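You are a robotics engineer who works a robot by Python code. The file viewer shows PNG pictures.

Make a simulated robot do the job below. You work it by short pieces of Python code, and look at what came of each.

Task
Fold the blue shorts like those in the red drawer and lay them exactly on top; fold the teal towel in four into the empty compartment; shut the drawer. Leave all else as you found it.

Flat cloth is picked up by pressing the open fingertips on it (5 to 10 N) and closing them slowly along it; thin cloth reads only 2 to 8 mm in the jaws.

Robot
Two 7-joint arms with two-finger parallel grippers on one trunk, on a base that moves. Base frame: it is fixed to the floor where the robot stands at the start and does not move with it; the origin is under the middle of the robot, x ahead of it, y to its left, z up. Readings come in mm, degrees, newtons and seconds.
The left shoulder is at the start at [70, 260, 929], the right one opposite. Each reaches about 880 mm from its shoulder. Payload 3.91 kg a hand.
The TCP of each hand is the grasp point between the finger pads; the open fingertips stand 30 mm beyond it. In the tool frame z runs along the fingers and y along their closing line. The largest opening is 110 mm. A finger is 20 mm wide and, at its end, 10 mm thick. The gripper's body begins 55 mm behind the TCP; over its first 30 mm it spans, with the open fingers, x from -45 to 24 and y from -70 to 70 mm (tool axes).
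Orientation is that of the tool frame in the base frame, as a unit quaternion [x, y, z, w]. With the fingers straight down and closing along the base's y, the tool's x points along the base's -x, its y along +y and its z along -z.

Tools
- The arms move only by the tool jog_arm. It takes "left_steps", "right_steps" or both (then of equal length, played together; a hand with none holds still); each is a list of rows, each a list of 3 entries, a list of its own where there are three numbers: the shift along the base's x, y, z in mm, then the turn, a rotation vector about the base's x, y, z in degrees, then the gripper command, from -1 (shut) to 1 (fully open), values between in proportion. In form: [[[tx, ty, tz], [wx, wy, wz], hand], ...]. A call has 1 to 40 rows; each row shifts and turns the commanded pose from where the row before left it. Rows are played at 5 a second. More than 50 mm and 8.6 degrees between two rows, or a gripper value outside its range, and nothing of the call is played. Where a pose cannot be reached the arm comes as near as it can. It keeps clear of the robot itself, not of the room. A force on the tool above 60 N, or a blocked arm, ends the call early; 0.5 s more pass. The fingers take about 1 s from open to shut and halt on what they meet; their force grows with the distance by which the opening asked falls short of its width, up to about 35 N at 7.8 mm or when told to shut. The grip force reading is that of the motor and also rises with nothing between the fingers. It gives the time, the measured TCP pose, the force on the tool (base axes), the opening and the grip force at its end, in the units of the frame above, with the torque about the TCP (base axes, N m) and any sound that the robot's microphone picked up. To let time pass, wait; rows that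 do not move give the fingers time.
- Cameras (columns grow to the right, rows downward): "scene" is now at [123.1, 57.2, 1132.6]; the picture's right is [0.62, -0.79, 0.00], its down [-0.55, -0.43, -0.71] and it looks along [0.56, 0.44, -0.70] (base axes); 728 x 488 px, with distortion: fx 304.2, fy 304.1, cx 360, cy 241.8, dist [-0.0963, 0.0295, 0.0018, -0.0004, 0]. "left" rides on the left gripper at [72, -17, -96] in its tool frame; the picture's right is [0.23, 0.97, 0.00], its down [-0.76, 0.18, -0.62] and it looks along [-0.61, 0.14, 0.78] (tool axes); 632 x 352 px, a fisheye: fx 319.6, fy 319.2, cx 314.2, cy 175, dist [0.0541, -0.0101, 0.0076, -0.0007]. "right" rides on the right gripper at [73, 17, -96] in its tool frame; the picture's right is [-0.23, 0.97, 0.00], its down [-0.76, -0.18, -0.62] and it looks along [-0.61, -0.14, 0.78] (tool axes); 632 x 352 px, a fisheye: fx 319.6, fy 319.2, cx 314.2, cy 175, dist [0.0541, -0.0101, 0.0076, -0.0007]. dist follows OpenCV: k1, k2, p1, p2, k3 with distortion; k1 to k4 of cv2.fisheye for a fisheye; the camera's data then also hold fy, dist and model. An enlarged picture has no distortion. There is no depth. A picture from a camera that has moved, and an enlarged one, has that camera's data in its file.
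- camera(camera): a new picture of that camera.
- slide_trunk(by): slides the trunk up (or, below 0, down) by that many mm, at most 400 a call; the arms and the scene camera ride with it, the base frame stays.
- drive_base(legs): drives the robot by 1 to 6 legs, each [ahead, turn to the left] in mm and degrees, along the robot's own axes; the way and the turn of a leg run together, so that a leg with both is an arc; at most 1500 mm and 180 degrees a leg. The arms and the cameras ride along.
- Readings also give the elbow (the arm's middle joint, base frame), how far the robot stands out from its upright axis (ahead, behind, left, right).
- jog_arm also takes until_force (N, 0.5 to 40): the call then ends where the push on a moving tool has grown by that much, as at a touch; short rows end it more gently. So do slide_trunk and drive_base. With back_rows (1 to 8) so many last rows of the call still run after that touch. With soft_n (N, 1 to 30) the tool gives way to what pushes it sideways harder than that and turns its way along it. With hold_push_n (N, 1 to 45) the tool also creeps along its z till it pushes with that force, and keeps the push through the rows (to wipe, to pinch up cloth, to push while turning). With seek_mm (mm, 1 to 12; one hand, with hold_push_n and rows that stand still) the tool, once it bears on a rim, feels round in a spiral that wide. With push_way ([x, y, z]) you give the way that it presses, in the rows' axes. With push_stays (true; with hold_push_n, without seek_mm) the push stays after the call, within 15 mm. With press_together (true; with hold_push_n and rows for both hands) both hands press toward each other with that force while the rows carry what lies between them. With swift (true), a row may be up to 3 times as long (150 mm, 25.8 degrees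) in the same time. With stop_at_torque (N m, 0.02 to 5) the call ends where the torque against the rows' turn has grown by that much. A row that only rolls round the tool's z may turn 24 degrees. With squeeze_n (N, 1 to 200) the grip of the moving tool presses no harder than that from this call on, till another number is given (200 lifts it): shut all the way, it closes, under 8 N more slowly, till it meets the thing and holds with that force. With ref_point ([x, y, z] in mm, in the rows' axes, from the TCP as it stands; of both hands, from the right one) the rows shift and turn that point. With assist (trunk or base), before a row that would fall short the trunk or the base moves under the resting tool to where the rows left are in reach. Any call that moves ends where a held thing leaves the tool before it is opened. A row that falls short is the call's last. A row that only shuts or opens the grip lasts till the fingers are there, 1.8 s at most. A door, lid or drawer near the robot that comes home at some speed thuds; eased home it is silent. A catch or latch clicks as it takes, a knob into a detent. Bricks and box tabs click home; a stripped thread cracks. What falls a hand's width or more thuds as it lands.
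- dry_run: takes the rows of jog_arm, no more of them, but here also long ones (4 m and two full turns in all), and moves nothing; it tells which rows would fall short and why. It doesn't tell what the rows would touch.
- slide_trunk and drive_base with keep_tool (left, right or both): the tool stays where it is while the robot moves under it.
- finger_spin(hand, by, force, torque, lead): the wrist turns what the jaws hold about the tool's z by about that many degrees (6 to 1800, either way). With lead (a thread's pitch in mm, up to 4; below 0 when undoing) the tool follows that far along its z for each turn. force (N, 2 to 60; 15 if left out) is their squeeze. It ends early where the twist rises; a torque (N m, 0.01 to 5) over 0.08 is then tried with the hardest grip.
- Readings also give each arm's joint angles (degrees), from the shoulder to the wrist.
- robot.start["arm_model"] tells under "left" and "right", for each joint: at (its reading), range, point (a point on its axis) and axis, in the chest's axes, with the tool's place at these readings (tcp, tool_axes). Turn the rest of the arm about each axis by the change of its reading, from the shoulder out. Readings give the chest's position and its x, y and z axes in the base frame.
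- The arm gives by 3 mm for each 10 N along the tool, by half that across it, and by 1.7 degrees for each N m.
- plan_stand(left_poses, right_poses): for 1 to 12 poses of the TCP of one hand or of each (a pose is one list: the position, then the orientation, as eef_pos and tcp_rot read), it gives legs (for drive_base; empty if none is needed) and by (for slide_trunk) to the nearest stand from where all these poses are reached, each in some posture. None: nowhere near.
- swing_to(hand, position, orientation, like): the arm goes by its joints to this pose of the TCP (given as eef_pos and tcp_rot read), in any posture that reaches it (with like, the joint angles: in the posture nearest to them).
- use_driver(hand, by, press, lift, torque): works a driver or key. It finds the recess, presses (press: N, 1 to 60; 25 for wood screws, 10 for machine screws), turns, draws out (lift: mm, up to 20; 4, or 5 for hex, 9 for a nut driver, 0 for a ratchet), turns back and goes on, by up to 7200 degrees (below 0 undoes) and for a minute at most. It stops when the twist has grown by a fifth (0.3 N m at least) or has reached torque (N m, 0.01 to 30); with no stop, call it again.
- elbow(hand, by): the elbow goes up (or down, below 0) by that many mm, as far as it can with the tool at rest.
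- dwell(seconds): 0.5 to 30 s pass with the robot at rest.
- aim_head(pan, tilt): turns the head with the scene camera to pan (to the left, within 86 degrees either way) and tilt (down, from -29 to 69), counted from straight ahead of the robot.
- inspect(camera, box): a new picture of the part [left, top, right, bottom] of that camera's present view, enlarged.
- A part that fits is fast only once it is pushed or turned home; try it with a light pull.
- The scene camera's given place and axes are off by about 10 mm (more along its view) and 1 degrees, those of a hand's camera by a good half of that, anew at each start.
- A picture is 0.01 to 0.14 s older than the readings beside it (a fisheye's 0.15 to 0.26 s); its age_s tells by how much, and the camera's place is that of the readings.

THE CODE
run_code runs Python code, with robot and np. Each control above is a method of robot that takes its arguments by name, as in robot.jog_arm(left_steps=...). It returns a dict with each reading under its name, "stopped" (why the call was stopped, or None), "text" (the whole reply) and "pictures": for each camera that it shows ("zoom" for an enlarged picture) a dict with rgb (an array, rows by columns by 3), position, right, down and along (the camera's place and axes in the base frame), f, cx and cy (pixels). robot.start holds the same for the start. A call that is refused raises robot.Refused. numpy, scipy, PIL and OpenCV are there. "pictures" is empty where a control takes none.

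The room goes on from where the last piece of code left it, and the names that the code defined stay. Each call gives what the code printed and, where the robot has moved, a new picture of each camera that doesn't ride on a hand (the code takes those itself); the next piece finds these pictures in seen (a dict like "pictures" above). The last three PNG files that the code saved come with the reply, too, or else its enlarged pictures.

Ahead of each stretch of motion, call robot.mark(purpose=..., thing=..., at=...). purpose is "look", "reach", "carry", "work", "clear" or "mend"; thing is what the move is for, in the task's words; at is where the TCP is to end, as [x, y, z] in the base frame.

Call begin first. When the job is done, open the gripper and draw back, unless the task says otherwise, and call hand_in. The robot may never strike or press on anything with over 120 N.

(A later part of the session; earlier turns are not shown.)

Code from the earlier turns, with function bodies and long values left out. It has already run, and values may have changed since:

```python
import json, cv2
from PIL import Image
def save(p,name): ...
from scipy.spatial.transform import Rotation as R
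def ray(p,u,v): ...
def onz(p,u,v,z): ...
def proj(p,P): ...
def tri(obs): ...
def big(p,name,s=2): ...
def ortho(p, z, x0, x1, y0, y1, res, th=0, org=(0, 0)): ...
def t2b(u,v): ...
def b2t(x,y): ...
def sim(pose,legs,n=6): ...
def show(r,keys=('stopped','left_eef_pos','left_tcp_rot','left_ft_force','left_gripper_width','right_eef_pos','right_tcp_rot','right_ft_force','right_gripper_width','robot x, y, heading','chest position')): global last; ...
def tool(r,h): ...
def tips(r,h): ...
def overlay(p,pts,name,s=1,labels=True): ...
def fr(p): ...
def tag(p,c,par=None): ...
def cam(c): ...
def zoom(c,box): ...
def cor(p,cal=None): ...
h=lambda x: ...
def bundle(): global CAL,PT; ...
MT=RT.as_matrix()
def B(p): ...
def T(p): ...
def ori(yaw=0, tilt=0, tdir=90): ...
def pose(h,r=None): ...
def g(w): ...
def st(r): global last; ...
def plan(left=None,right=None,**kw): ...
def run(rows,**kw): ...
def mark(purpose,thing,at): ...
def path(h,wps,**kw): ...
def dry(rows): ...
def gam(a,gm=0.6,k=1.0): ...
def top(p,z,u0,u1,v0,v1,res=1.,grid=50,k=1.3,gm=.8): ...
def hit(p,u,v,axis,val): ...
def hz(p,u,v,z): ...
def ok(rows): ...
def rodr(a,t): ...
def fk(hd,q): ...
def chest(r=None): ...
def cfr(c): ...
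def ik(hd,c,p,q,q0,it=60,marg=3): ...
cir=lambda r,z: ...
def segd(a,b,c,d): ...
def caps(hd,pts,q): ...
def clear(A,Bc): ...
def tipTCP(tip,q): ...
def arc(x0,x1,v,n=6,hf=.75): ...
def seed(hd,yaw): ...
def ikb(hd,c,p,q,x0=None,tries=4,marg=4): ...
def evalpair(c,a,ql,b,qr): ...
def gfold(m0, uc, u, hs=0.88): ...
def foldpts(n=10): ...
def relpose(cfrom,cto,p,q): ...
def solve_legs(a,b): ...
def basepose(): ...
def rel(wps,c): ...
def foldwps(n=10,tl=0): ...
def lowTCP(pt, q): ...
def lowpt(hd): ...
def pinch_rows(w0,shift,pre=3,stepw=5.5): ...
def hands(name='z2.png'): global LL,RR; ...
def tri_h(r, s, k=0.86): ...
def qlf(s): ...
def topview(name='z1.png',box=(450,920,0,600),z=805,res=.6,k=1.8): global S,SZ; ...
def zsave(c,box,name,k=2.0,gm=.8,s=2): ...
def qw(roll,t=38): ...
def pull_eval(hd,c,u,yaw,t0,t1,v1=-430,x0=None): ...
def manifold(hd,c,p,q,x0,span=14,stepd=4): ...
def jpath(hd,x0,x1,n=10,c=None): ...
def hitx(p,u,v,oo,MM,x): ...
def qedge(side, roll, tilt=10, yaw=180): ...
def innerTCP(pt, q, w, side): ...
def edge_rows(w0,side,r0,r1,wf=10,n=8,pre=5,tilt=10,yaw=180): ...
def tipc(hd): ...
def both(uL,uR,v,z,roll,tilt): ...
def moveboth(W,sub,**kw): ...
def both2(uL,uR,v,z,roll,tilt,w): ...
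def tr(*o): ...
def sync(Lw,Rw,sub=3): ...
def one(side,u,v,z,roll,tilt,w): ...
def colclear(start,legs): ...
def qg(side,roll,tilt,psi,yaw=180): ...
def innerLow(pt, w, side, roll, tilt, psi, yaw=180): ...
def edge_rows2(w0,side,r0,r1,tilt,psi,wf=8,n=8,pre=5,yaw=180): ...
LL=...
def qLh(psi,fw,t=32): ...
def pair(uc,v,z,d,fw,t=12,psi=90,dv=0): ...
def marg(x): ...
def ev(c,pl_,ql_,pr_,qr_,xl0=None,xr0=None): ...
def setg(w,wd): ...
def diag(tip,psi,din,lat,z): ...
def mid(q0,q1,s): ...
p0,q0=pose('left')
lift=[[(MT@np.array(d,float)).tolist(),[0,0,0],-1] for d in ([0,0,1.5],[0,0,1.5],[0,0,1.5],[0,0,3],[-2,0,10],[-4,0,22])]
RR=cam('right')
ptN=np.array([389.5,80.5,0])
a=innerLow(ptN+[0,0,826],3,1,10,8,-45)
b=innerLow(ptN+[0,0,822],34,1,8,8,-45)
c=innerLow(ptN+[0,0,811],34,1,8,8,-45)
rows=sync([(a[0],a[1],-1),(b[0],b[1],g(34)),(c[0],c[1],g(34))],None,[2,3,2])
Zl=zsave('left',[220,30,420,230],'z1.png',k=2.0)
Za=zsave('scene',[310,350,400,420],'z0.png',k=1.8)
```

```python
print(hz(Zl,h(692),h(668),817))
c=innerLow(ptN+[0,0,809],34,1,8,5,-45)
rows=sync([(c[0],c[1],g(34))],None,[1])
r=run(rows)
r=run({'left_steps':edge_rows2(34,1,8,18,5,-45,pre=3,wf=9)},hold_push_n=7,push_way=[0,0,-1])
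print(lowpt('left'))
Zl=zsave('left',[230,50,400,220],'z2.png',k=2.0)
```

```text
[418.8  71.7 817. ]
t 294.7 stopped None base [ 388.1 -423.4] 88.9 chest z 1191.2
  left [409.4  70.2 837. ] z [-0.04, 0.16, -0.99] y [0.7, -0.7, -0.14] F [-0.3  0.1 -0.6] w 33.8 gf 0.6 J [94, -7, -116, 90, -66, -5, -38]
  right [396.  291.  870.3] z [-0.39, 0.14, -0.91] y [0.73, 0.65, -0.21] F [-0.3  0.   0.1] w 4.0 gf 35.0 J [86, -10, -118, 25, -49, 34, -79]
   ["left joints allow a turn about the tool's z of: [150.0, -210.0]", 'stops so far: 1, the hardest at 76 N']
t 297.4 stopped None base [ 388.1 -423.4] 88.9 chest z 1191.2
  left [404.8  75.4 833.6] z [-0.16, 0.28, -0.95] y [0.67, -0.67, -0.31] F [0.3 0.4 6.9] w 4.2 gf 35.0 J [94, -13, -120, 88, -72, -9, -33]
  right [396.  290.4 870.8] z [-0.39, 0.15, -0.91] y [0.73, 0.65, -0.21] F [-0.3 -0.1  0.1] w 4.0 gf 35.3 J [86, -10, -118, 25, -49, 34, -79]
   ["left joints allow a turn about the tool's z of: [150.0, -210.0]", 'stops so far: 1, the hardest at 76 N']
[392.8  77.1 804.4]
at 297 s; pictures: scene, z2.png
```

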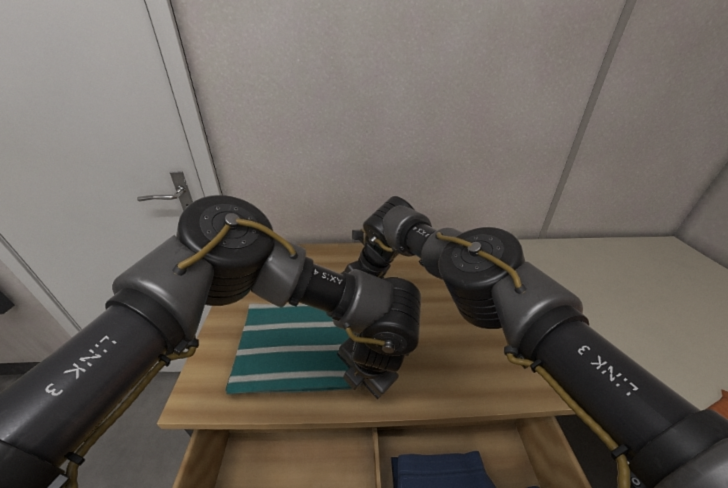

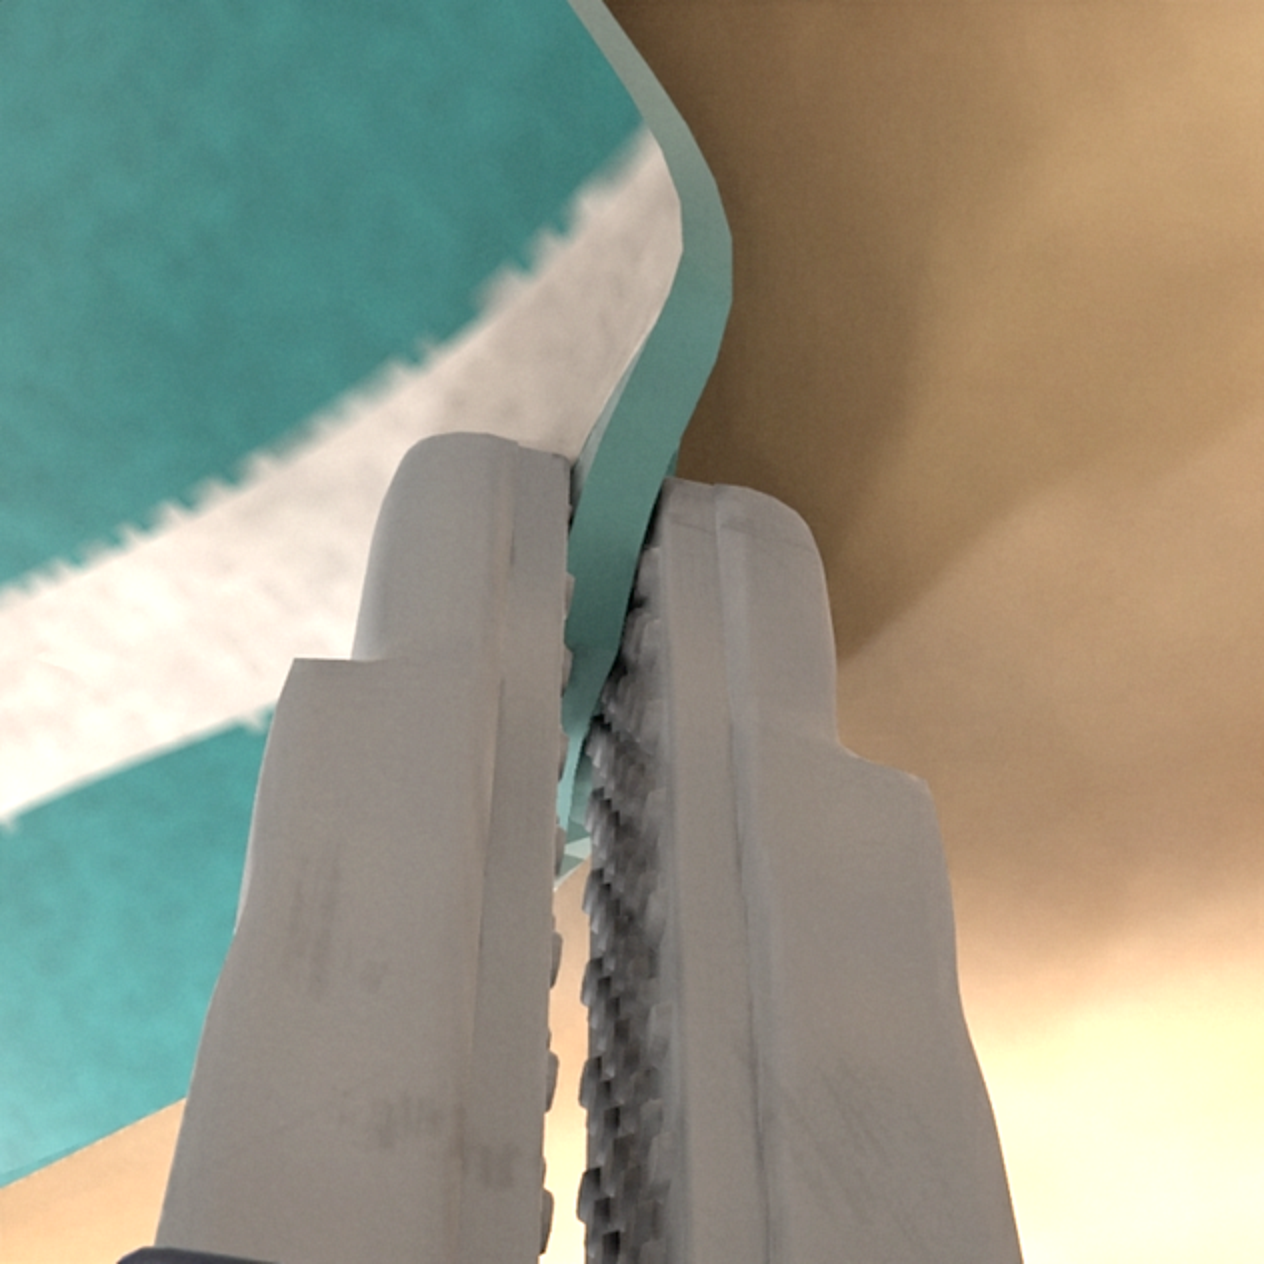

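```python
p0,q0=pose('left');mark('work','teal towel',p0+[-8,-2,36])
r=run({'left_steps':[[(MT@np.array(d,float)).tolist(),[0,0,0],-1] for d in ([0,0,3],[0,0,5],[-3,-1,12],[-5,-1,20])]})
Zl=zsave('left',[200,0,440,240],'z1.png',k=2.0)
Za=zsave('scene',[280,330,410,420],'z0.png',k=1.8)
print(tipc('left'),tipc('right'))
```

```text
t 298.7 stopped None base [ 388.1 -423.4] 88.9 chest z 1191.2
  left [396.3  73.9 870.5] z [-0.15, 0.28, -0.95] y [0.67, -0.68, -0.31] F [-0.5  0.3 -1.3] w 4.0 gf 34.9 J [99, -10, -117, 94, -74, -7, -31]
  right [395.8 291.1 870.4] z [-0.39, 0.14, -0.91] y [0.73, 0.65, -0.21] F [-0.4 -0.2  0.1] w 4.0 gf 35.1 J [86, -10, -118, 25, -49, 34, -79]
   ["left joints allow a turn about the tool's z of: [150.0, -200.0]", 'stops so far: 1, the hardest at 76 N']
[391.7  82.4 842.1] [384.1 295.4 843.1]
at 299 s; pictures: scene, z1.png, z0.png
```

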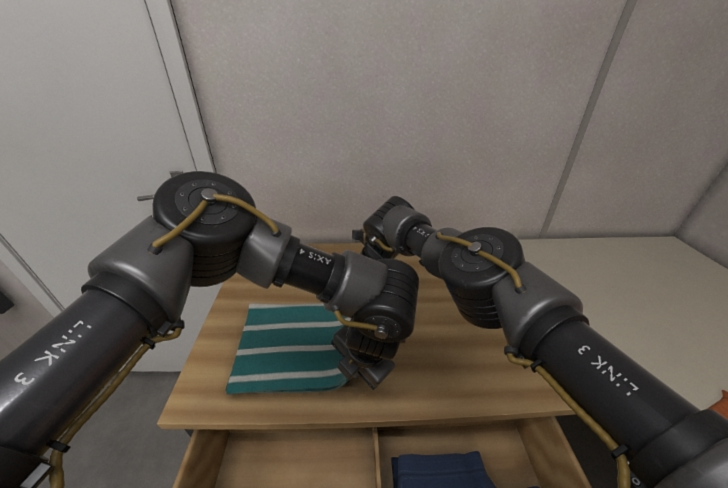

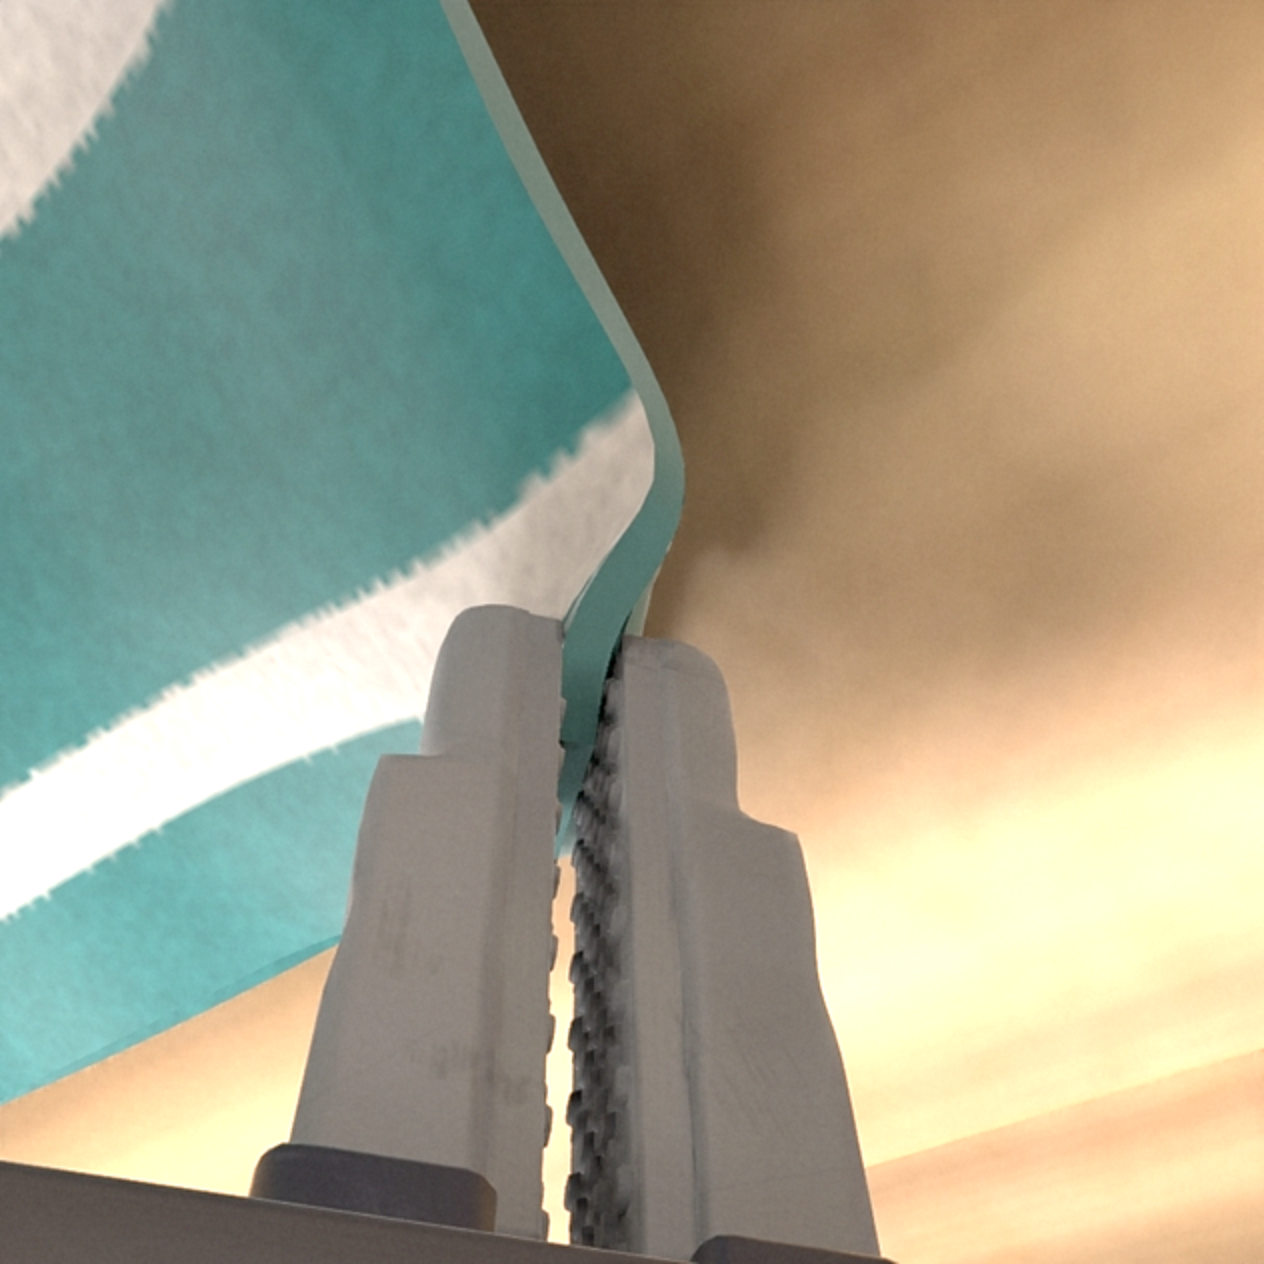

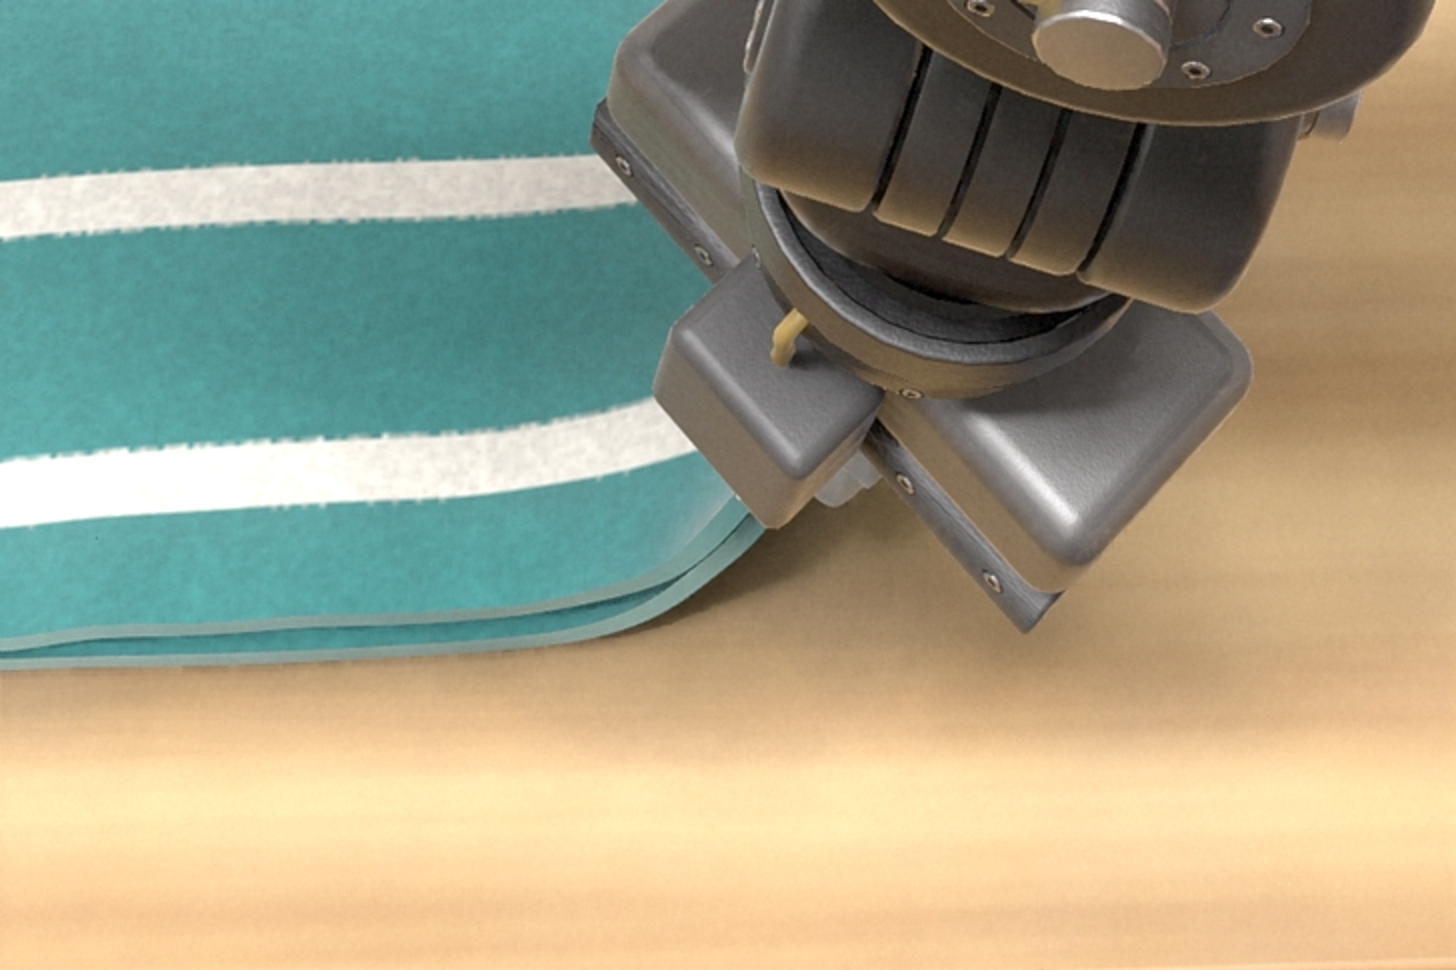

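```python
qL0=pose('left')[1];qR0=pose('right')[1]
def Rz(a): return R.from_euler('z',a,degrees=True)
qLf=qLh(-108,12,5);qRf=qLh(-52,12,4)
def duo(M,th,z,d,s):
    e=np.array([np.cos(np.radians(th)),np.sin(np.radians(th)),0]);c=np.array([M[0],M[1],z],float)
    a=Rz(th)*mid(Rz(-92)*qL0,qLf,s);b=Rz(th)*mid(Rz(-92)*qR0,qRf,s)
    return (tipTCP(c-e*d/2,a),a,-1),(tipTCP(c+e*d/2,b),b,-1)
W=[duo((372,186),91,915,218,.1),duo((335,175),85,1005,220,.25),duo((295,150),66,1095,221,.45),duo((280,100),32,1128,221,.7),duo((280,40),0,1130,221,1)]
xl=np.array(last['left_joint angles']);xr=np.array(last['right_joint angles'])
for a,b in W:
    o=ev(chest(),a[0],a[1],b[0],b[1],xl,xr);print(o);xl,xr=np.array(o[3],float),np.array(o[4],float)
Lw=[w[0] for w in W];Rw=[w[1] for w in W]
rows=sync(Lw,Rw,[3,3,4,5,5]);ok(rows)
c1=(383,-690,89,1191)
for v,z in ((-235,1130),(-290,925),(-200,860),(-45,770),(-130,720),(-220,618)):
    a,b=duo((280,v),0,z,221,1);o=ev(c1,a[0],a[1],b[0],b[1],xl,xr);print(v,z,o);xl,xr=np.array(o[3],float),np.array(o[4],float)
```

```text
(0, 0, 32, [107, -6, -111, 101, -78, 0, -28], [94, -12, -117, 26, -55, 37, -77])
(0, 0, 42, [117, 4, -105, 112, -80, 9, -29], [102, -16, -117, 24, -63, 40, -71])
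(0, 0, 78, [129, 19, -102, 121, -80, 19, -48], [111, -13, -96, 33, -80, 20, -54])
(0, 0, 74, [134, 34, -101, 124, -79, 24, -84], [122, -2, -98, 77, -80, 18, 10])
(0, 0, 65, [134, 38, -102, 123, -78, 27, -112], [132, -2, -97, 101, -79, 26, 64])
20 rows: every row is in reach
-235 1130 (0, 0, 65, [134, 38, -102, 124, -78, 27, -110], [132, -1, -97, 104, -79, 26, 65])
-290 925 (8, 0, 63, [128, 25, -143, 140, -40, -10, -99], [111, -9, -107, 121, -73, -2, 89])
-200 860 (0, 0, 65, [115, 26, -142, 121, -39, -9, -113], [102, -7, -116, 101, -68, -6, 67])
-45 770 (0, 0, 65, [98, 16, -143, 77, -33, 9, -130], [88, -15, -128, 50, -56, 7, 33])
-130 720 (0, 0, 65, [94, 21, -143, 93, -31, -7, -126], [84, -10, -125, 71, -57, -9, 45])
-220 618 (0, 0, 65, [80, 22, -143, 96, -25, -23, -129], [72, -11, -131, 74, -53, -22, 51])
at 299 s; pictures: scene
```

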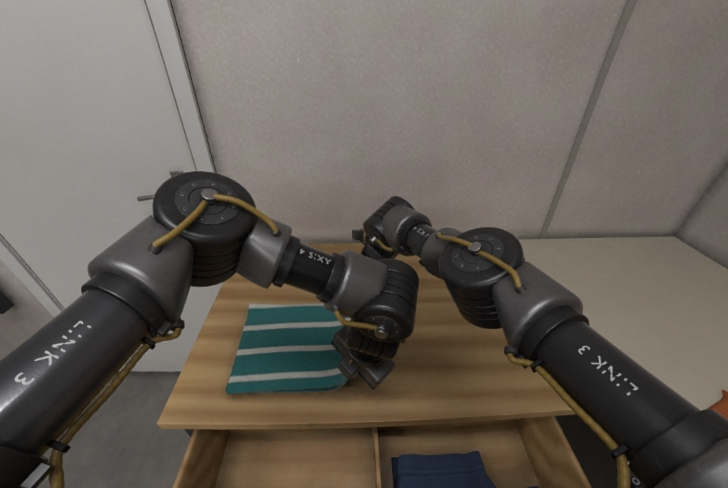

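```python
W=[duo((374,182),91,915,216,.1),duo((342,165),84,1005,218,.25),duo((305,138),66,1092,219,.45),duo((284,95),32,1128,220,.7),duo((280,45),0,1130,220,1)]
Lw=[w[0] for w in W];Rw=[w[1] for w in W]
rows=sync(Lw,Rw,[3,3,4,5,6])
if ok(rows):
    mark('carry','teal towel',Lw[-1][0]);r=run(rows)
    hands();Z1=zsave('scene',[130,170,430,440],'z1.png',k=1.6)
```

```text
21 rows: every row is in reach
t 303.4 stopped None base [ 388.1 -423.4] 88.9 chest z 1191.3
  left [ 167.8   39.1 1159.1] z [0.08, 0.18, -0.98] y [-0.31, -0.93, -0.2] F [ 1.3 -0.  -1.4] w 4.0 gf 34.6 J [141, 36, -114, 122, -69, 28, -112]
  right [ 387.7   37.4 1158.8] z [0.05, 0.25, -0.97] y [0.62, -0.77, -0.17] F [-1.6  0.1 -0.4] w 3.8 gf 35.3 J [137, -3, -104, 102, -71, 29, 65]
   ["left joints allow a turn about the tool's z of: [60.0, -280.0]", "right joints allow a turn about the tool's z of: [110.0, -250.0]", 'stops so far: 1, the hardest at 76 N']
at 305 s; pictures: scene, z2.png, z1.png
```

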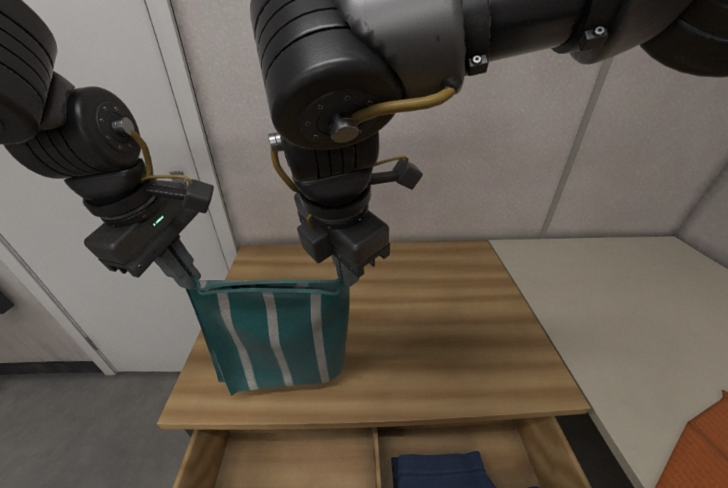

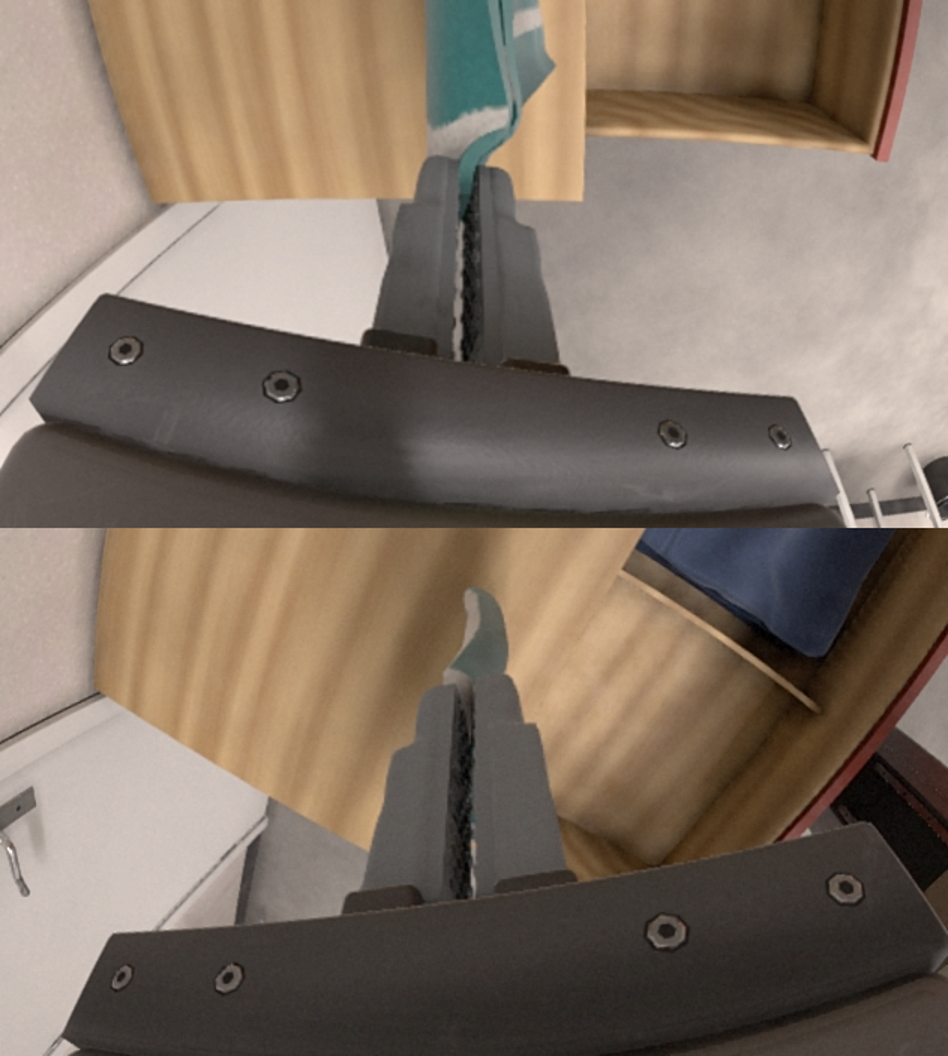

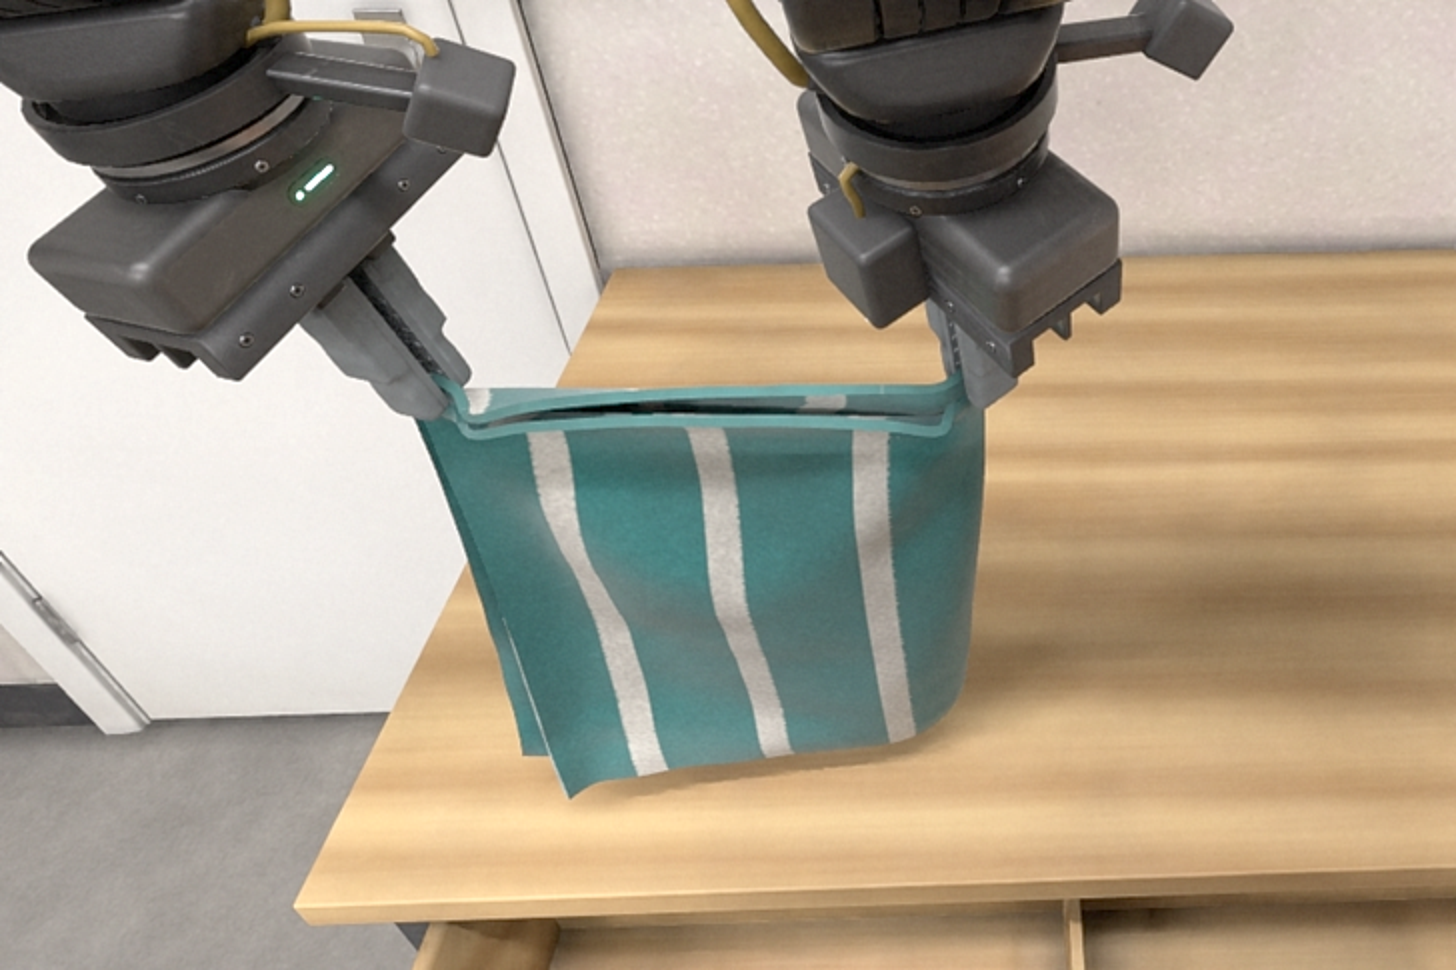

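```python
a,b=duo((280,45),0,1130,216,1)
mark('carry','teal towel',a[0]+[0,-300,0])
r=run(sync([a],[b],[1]))
print(tr((Z1,570,798),(LL,553/1.5*2,65/1.5*2)))
st0=basepose();lg=[[-300,0]];print(sim(st0,lg)[-1],colclear(st0,lg))
r=robot.drive_base(legs=lg);st(r)
r=robot.aim_head(pan=12,tilt=52);st(r)
print(tipc('left'),tipc('right'))
hands()
```

```text
t 305.4 stopped None base [ 388.1 -423.4] 88.9 chest z 1191.3
  left [ 169.5   39.8 1159.4] z [0.08, 0.18, -0.98] y [-0.3, -0.93, -0.2] F [ 0.6 -0.  -1.1] w 4.0 gf 36.0 J [140, 36, -114, 122, -69, 28, -111]
  right [ 386.8   37.3 1158.6] z [0.06, 0.24, -0.97] y [0.61, -0.77, -0.16] F [-0.6  0.  -0.4] w 3.8 gf 35.2 J [136, -3, -104, 101, -71, 29, 65]
   ["left joints allow a turn about the tool's z of: [60.0, -280.0]", "right joints allow a turn about the tool's z of: [110.0, -250.0]", 'stops so far: 1, the hardest at 76 N']
(array([155.3,  28.1, 849.6]), array([0.7, 0.7]))
(np.float64(382.6279097065335), np.float64(-723.3966022873363), 88.94999999999999) (88, 370)
t 308.0 stopped None base [ 383.7 -730.2] 88.8 chest z 1191.3
  left [ 166.1 -268.2 1160. ] z [0.08, 0.18, -0.98] y [-0.31, -0.93, -0.2] F [ 0.4 -0.2 -1.3] w 4.0 gf 35.0 J [140, 36, -114, 122, -69, 28, -112]
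  right [ 383.1 -271.7 1159.9] z [0.06, 0.25, -0.97] y [0.61, -0.78, -0.16] F [-0.7 -0.3 -0.5] w 3.8 gf 35.4 J [136, -3, -104, 101, -71, 29, 65]
   ['stops so far: 1, the hardest at 76 N']
t 309.3 stopped None base [ 383.6 -730.1] 88.8 chest z 1191.3
  left [ 166.  -267.  1159.5] z [0.08, 0.18, -0.98] y [-0.31, -0.93, -0.2] F [ 0.6  0.2 -1.2] w 4.0 gf 35.8 J [140, 36, -114, 122, -69, 28, -112]
  right [ 383.1 -270.5 1159.3] z [0.06, 0.24, -0.97] y [0.61, -0.78, -0.16] F [-0.6 -0.1 -0.4] w 3.8 gf 35.4 J [136, -3, -104, 101, -71, 29, 65]
   ['stops so far: 1, the hardest at 76 N']
[ 168.5 -261.6 1130.1] [ 384.8 -263.2 1130.3]
at 310 s; pictures: scene, z2.png
```

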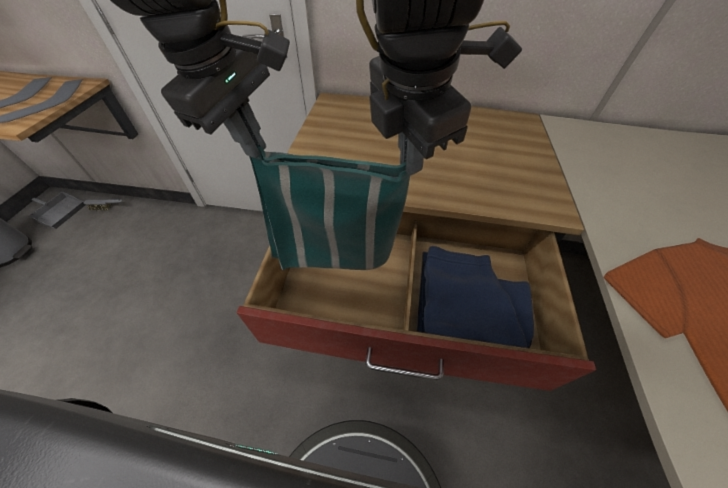

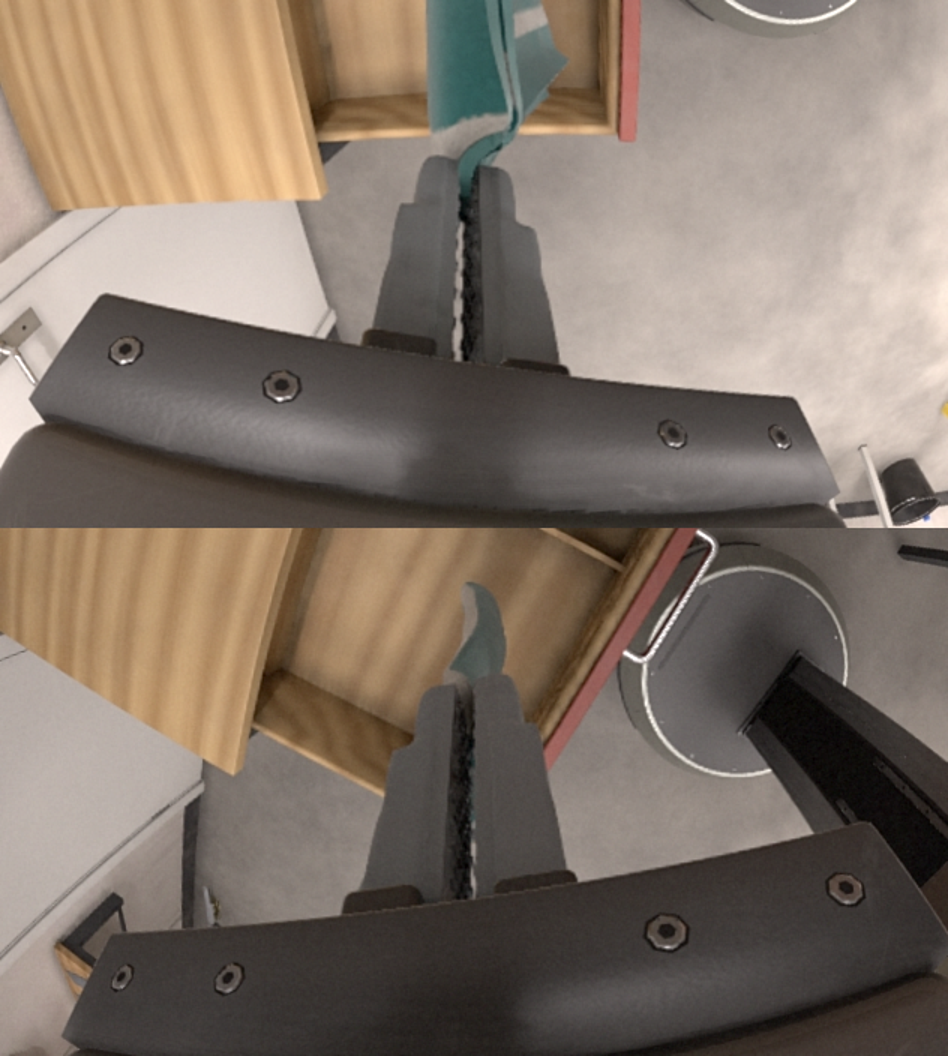

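```python
S=cam('scene');Z1=zoom('scene',[225,130,465,385]);hands()
def draw(p,lines,name,s=2):
    a=cv2.resize(gam(p['rgb'],.8,1.6),None,fx=s,fy=s,interpolation=cv2.INTER_CUBIC).copy()
    for L_ in lines:
        for A_,B_ in zip(L_[:-1],L_[1:]):
            P=[B(np.array(A_,float)+(np.array(B_)-np.array(A_))*t) for t in np.linspace(0,1,12)]
            q=(proj(cor(p),P)+.5)*s-.5
            for x,y in q:
                if abs(x)<5000 and abs(y)<5000: cv2.circle(a,(int(x),int(y)),2,(255,255,0),-1)
    Image.fromarray(a).save(name)
import cv2
LN=[[(72,-330,602),(72,53,602),(428,53,602),(428,-330,602),(72,-330,602)],[(428,-330,681),(428,53,681)],[(72,0,755),(72,-330,755),(792,-330,755)],[(0,300,800),(0,0,800),(872,0,800)],[(55,-363,783),(812,-363,783)]]
draw(Z1,LN,'z0.png');draw(LL,LN,'z1.png');draw(RR,LN,'z2.png')
```

```text
at 312 s; pictures: z0.png, z1.png, z2.png
```

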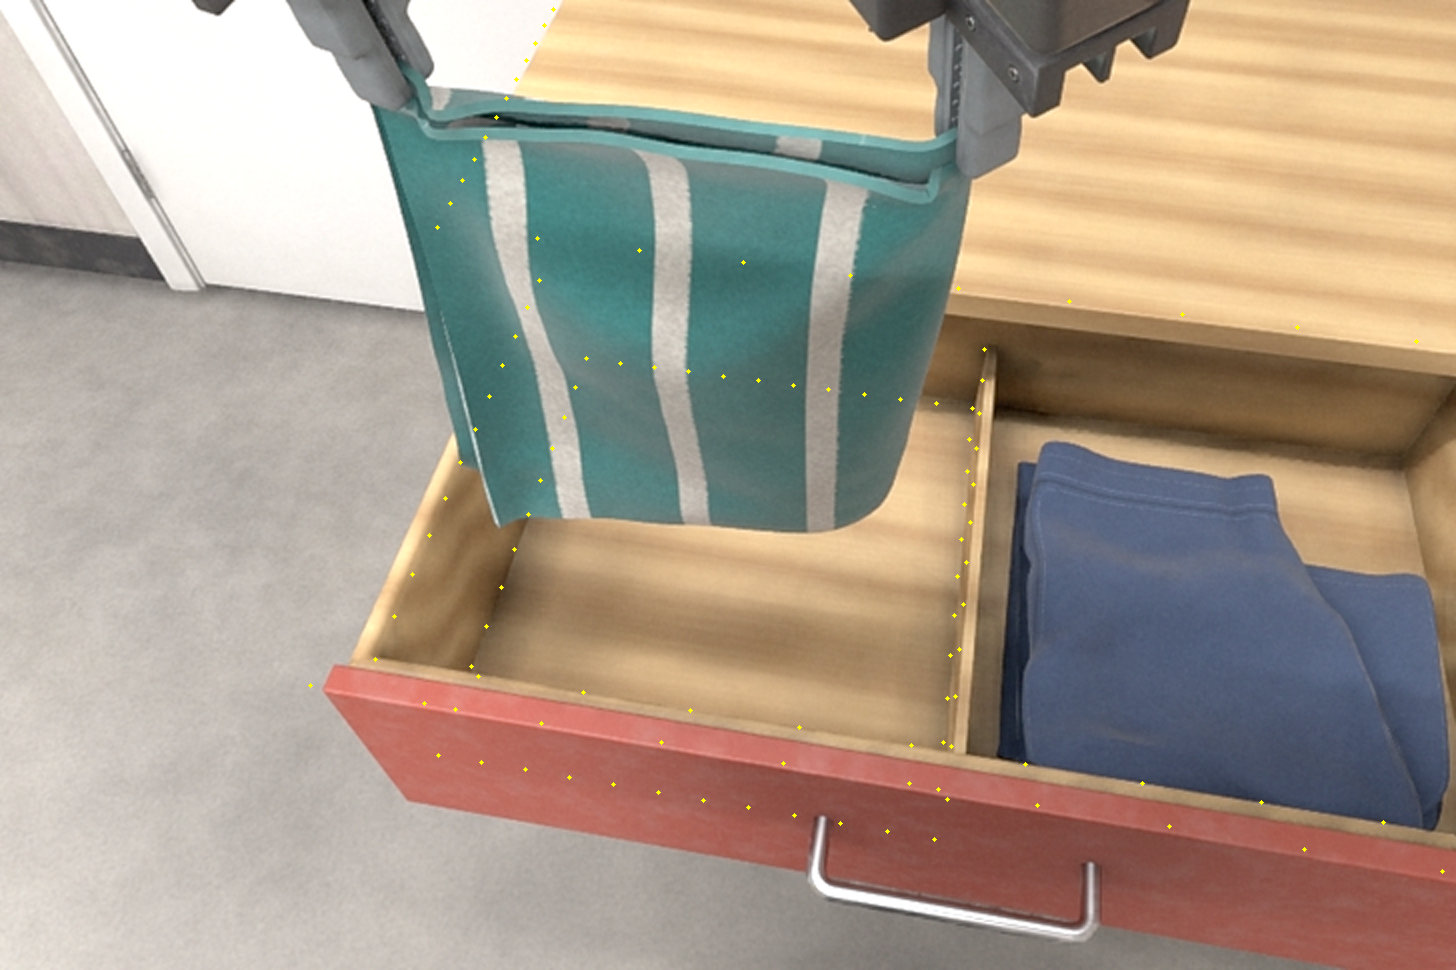

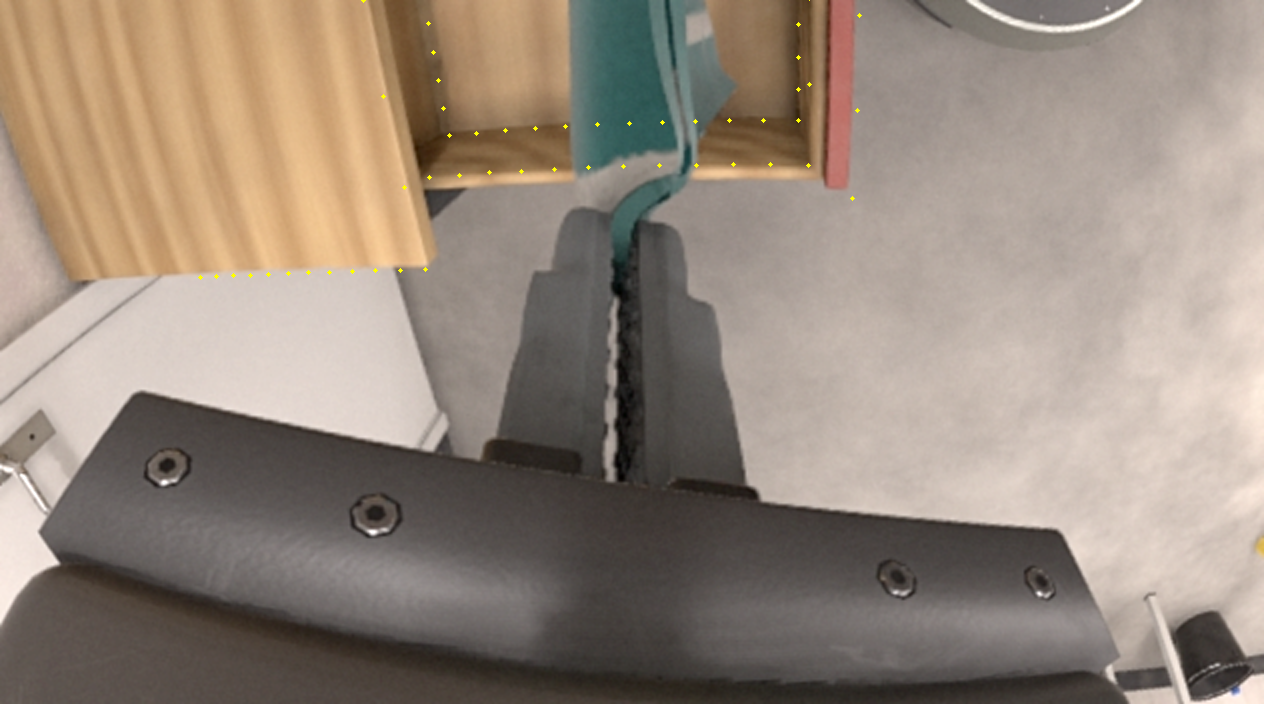

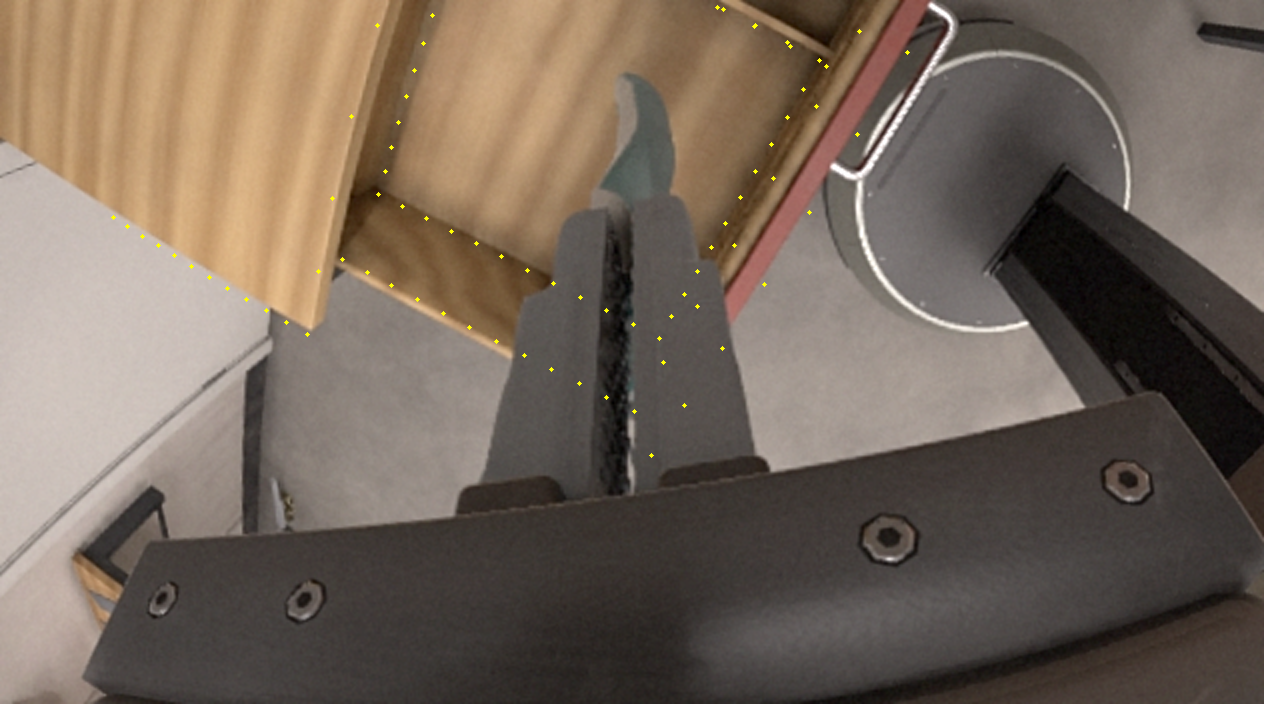

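```python
print(hz(RR,h(627),h(73),848),hz(RR,h(672),h(140),848))
c0=chest();print(c0)
for dz in (0,-110):
    c1=(c0[0],c0[1],c0[2],c0[3]+dz)
    xl=np.array(last['left_joint angles']);xr=np.array(last['right_joint angles'])
    for v,z in ((-275,1000),(-290,905),(-205,862),(-48,768),(-130,715),(-215,618)):
        a,b=duo((268,v),0,z,216,1);o=ev(c1,a[0],a[1],b[0],b[1],xl,xr);print(dz,v,z,o);xl,xr=np.array(o[3],float),np.array(o[4],float)
```

```text
[ 369.5 -205.   848. ] [ 343.7 -249.4  848. ]
(np.float64(382.3724028777233), np.float64(-729.6417240793704), 88.85, 1191.3)
0 -275 1000 (0, 0, 61, [126, 38, -119, 132, -63, 7, -106], [123, -7, -109, 109, -66, 12, 76])
0 -290 905 (0, 0, 61, [113, 36, -123, 134, -59, -10, -105], [113, -11, -116, 111, -64, 0, 81])
0 -205 862 (0, 0, 61, [105, 34, -124, 113, -55, -7, -122], [106, -11, -123, 92, -59, 1, 63])
0 -48 768 (0, 0, 61, [90, 18, -127, 63, -46, 11, -146], [70, -19, -50, 12, -54, -53, -38])
0 -130 715 (0, 0, 61, [86, 25, -126, 82, -43, -5, -140], [66, -9, -81, 46, -72, -39, 7])
0 -215 618 (0, 0, 61, [74, 27, -129, 87, -34, -18, -140], [54, -5, -87, 56, -64, -46, 11])
-110 -275 1000 (0, 0, 61, [139, 38, -114, 127, -68, 25, -109], [135, -4, -104, 104, -70, 26, 69])
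-110 -290 905 (0, 0, 61, [129, 38, -117, 135, -64, 9, -103], [125, -7, -107, 112, -67, 13, 78])
-110 -205 862 (0, 0, 61, [119, 35, -120, 116, -62, 6, -118], [118, -8, -116, 95, -64, 11, 63])
-110 -48 768 (0, 0, 61, [102, 21, -125, 72, -53, 15, -142], [83, -19, -60, 14, -77, -42, -16])
-110 -130 715 (0, 0, 60, [99, 29, -124, 93, -51, -1, -133], [85, -8, -99, 62, -78, -15, 31])
-110 -215 618 (0, 0, 61, [88, 31, -127, 103, -44, -18, -130], [74, -6, -103, 76, -76, -27, 43])
at 312 s; pictures: none, as the robot has not moved
```

```python
PTS=[(-290,905),(-255,882),(-205,862),(-145,835),(-85,797),(-50,768),(-75,752),(-130,718),(-185,665),(-215,618)]
for dz,dh in ((-60,0),(-110,0),(-160,0),(-110,8)):
    c1=(c0[0],c0[1],c0[2]+dh,c0[3]+dz)
    W=[duo((272,v),0,z,216,1) for v,z in PTS]
    rows=sync(rel([w[0] for w in W],c1),rel([w[1] for w in W],c1),[3]+[1]*9);print(dz,dh,end=' ');dry(rows)
```

```text
-60 0 20 rows: every row is in reach
-110 0 19 rows: every row is in reach
-160 0 18 rows: every row is in reach
-110 8 19 rows: every row is in reach
at 313 s; pictures: scene
```

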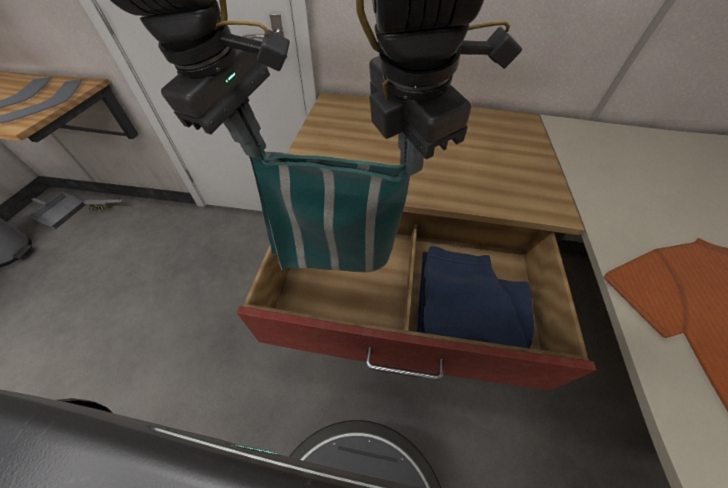

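```python
PTS=[(-284,935),(-288,895),(-232,883),(-172,863),(-112,826),(-52,776)]
W=[duo((271,v),0,z,216,1) for v,z in PTS]
mark('carry','teal towel',W[1][0][0])
r=robot.slide_trunk(by=-110);st(r)
Lw=[w[0] for w in W];Rw=[w[1] for w in W]
rows=sync(Lw,Rw,[3,2,2,2,3,3])
if ok(rows):
    mark('work','teal towel',Lw[-1][0]);r=run(rows)
    print(tipc('left'),tipc('right'))
    hands();topview('z1.png',box=(60,460,-340,20),z=608,res=.4)
```

```text
t 314.7 stopped None base [ 383.6 -730.1] 88.8 chest z 1081.6
  left [ 166.  -267.2 1050.3] z [0.08, 0.18, -0.98] y [-0.31, -0.93, -0.2] F [ 0.5 -0.1 -1.5] w 4.0 gf 34.3 J [141, 36, -114, 122, -69, 28, -112]
  right [ 382.8 -270.5 1050.3] z [0.06, 0.24, -0.97] y [0.61, -0.78, -0.16] F [-0.6 -0.1 -0.5] w 3.8 gf 34.5 J [136, -3, -104, 101, -71, 29, 65]
   ['stops so far: 1, the hardest at 76 N']
15 rows: every row is in reach
t 318.6 stopped None base [ 383.7 -730.2] 88.8 chest z 1082.2
  left [160.5 -57.3 804.4] z [0.08, 0.18, -0.98] y [-0.31, -0.93, -0.2] F [ 0.4 -0.2 -1.1] w 4.0 gf 34.8 J [104, 21, -126, 74, -53, 15, -141]
  right [377.  -59.6 803.8] z [0.05, 0.25, -0.97] y [0.61, -0.77, -0.17] F [-0.6  0.  -0.5] w 3.8 gf 34.9 J [97, -18, -127, 41, -64, 19, 27]
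   ["left joints allow a turn about the tool's z of: [40.0, -330.0]", "right joints allow a turn about the tool's z of: [180.0, -220.0]", 'stops so far: 1, the hardest at 76 N']
[163.  -51.9 775. ] [378.7 -52.1 774.8]
at 319 s; pictures: scene, z2.png, z1.png
```

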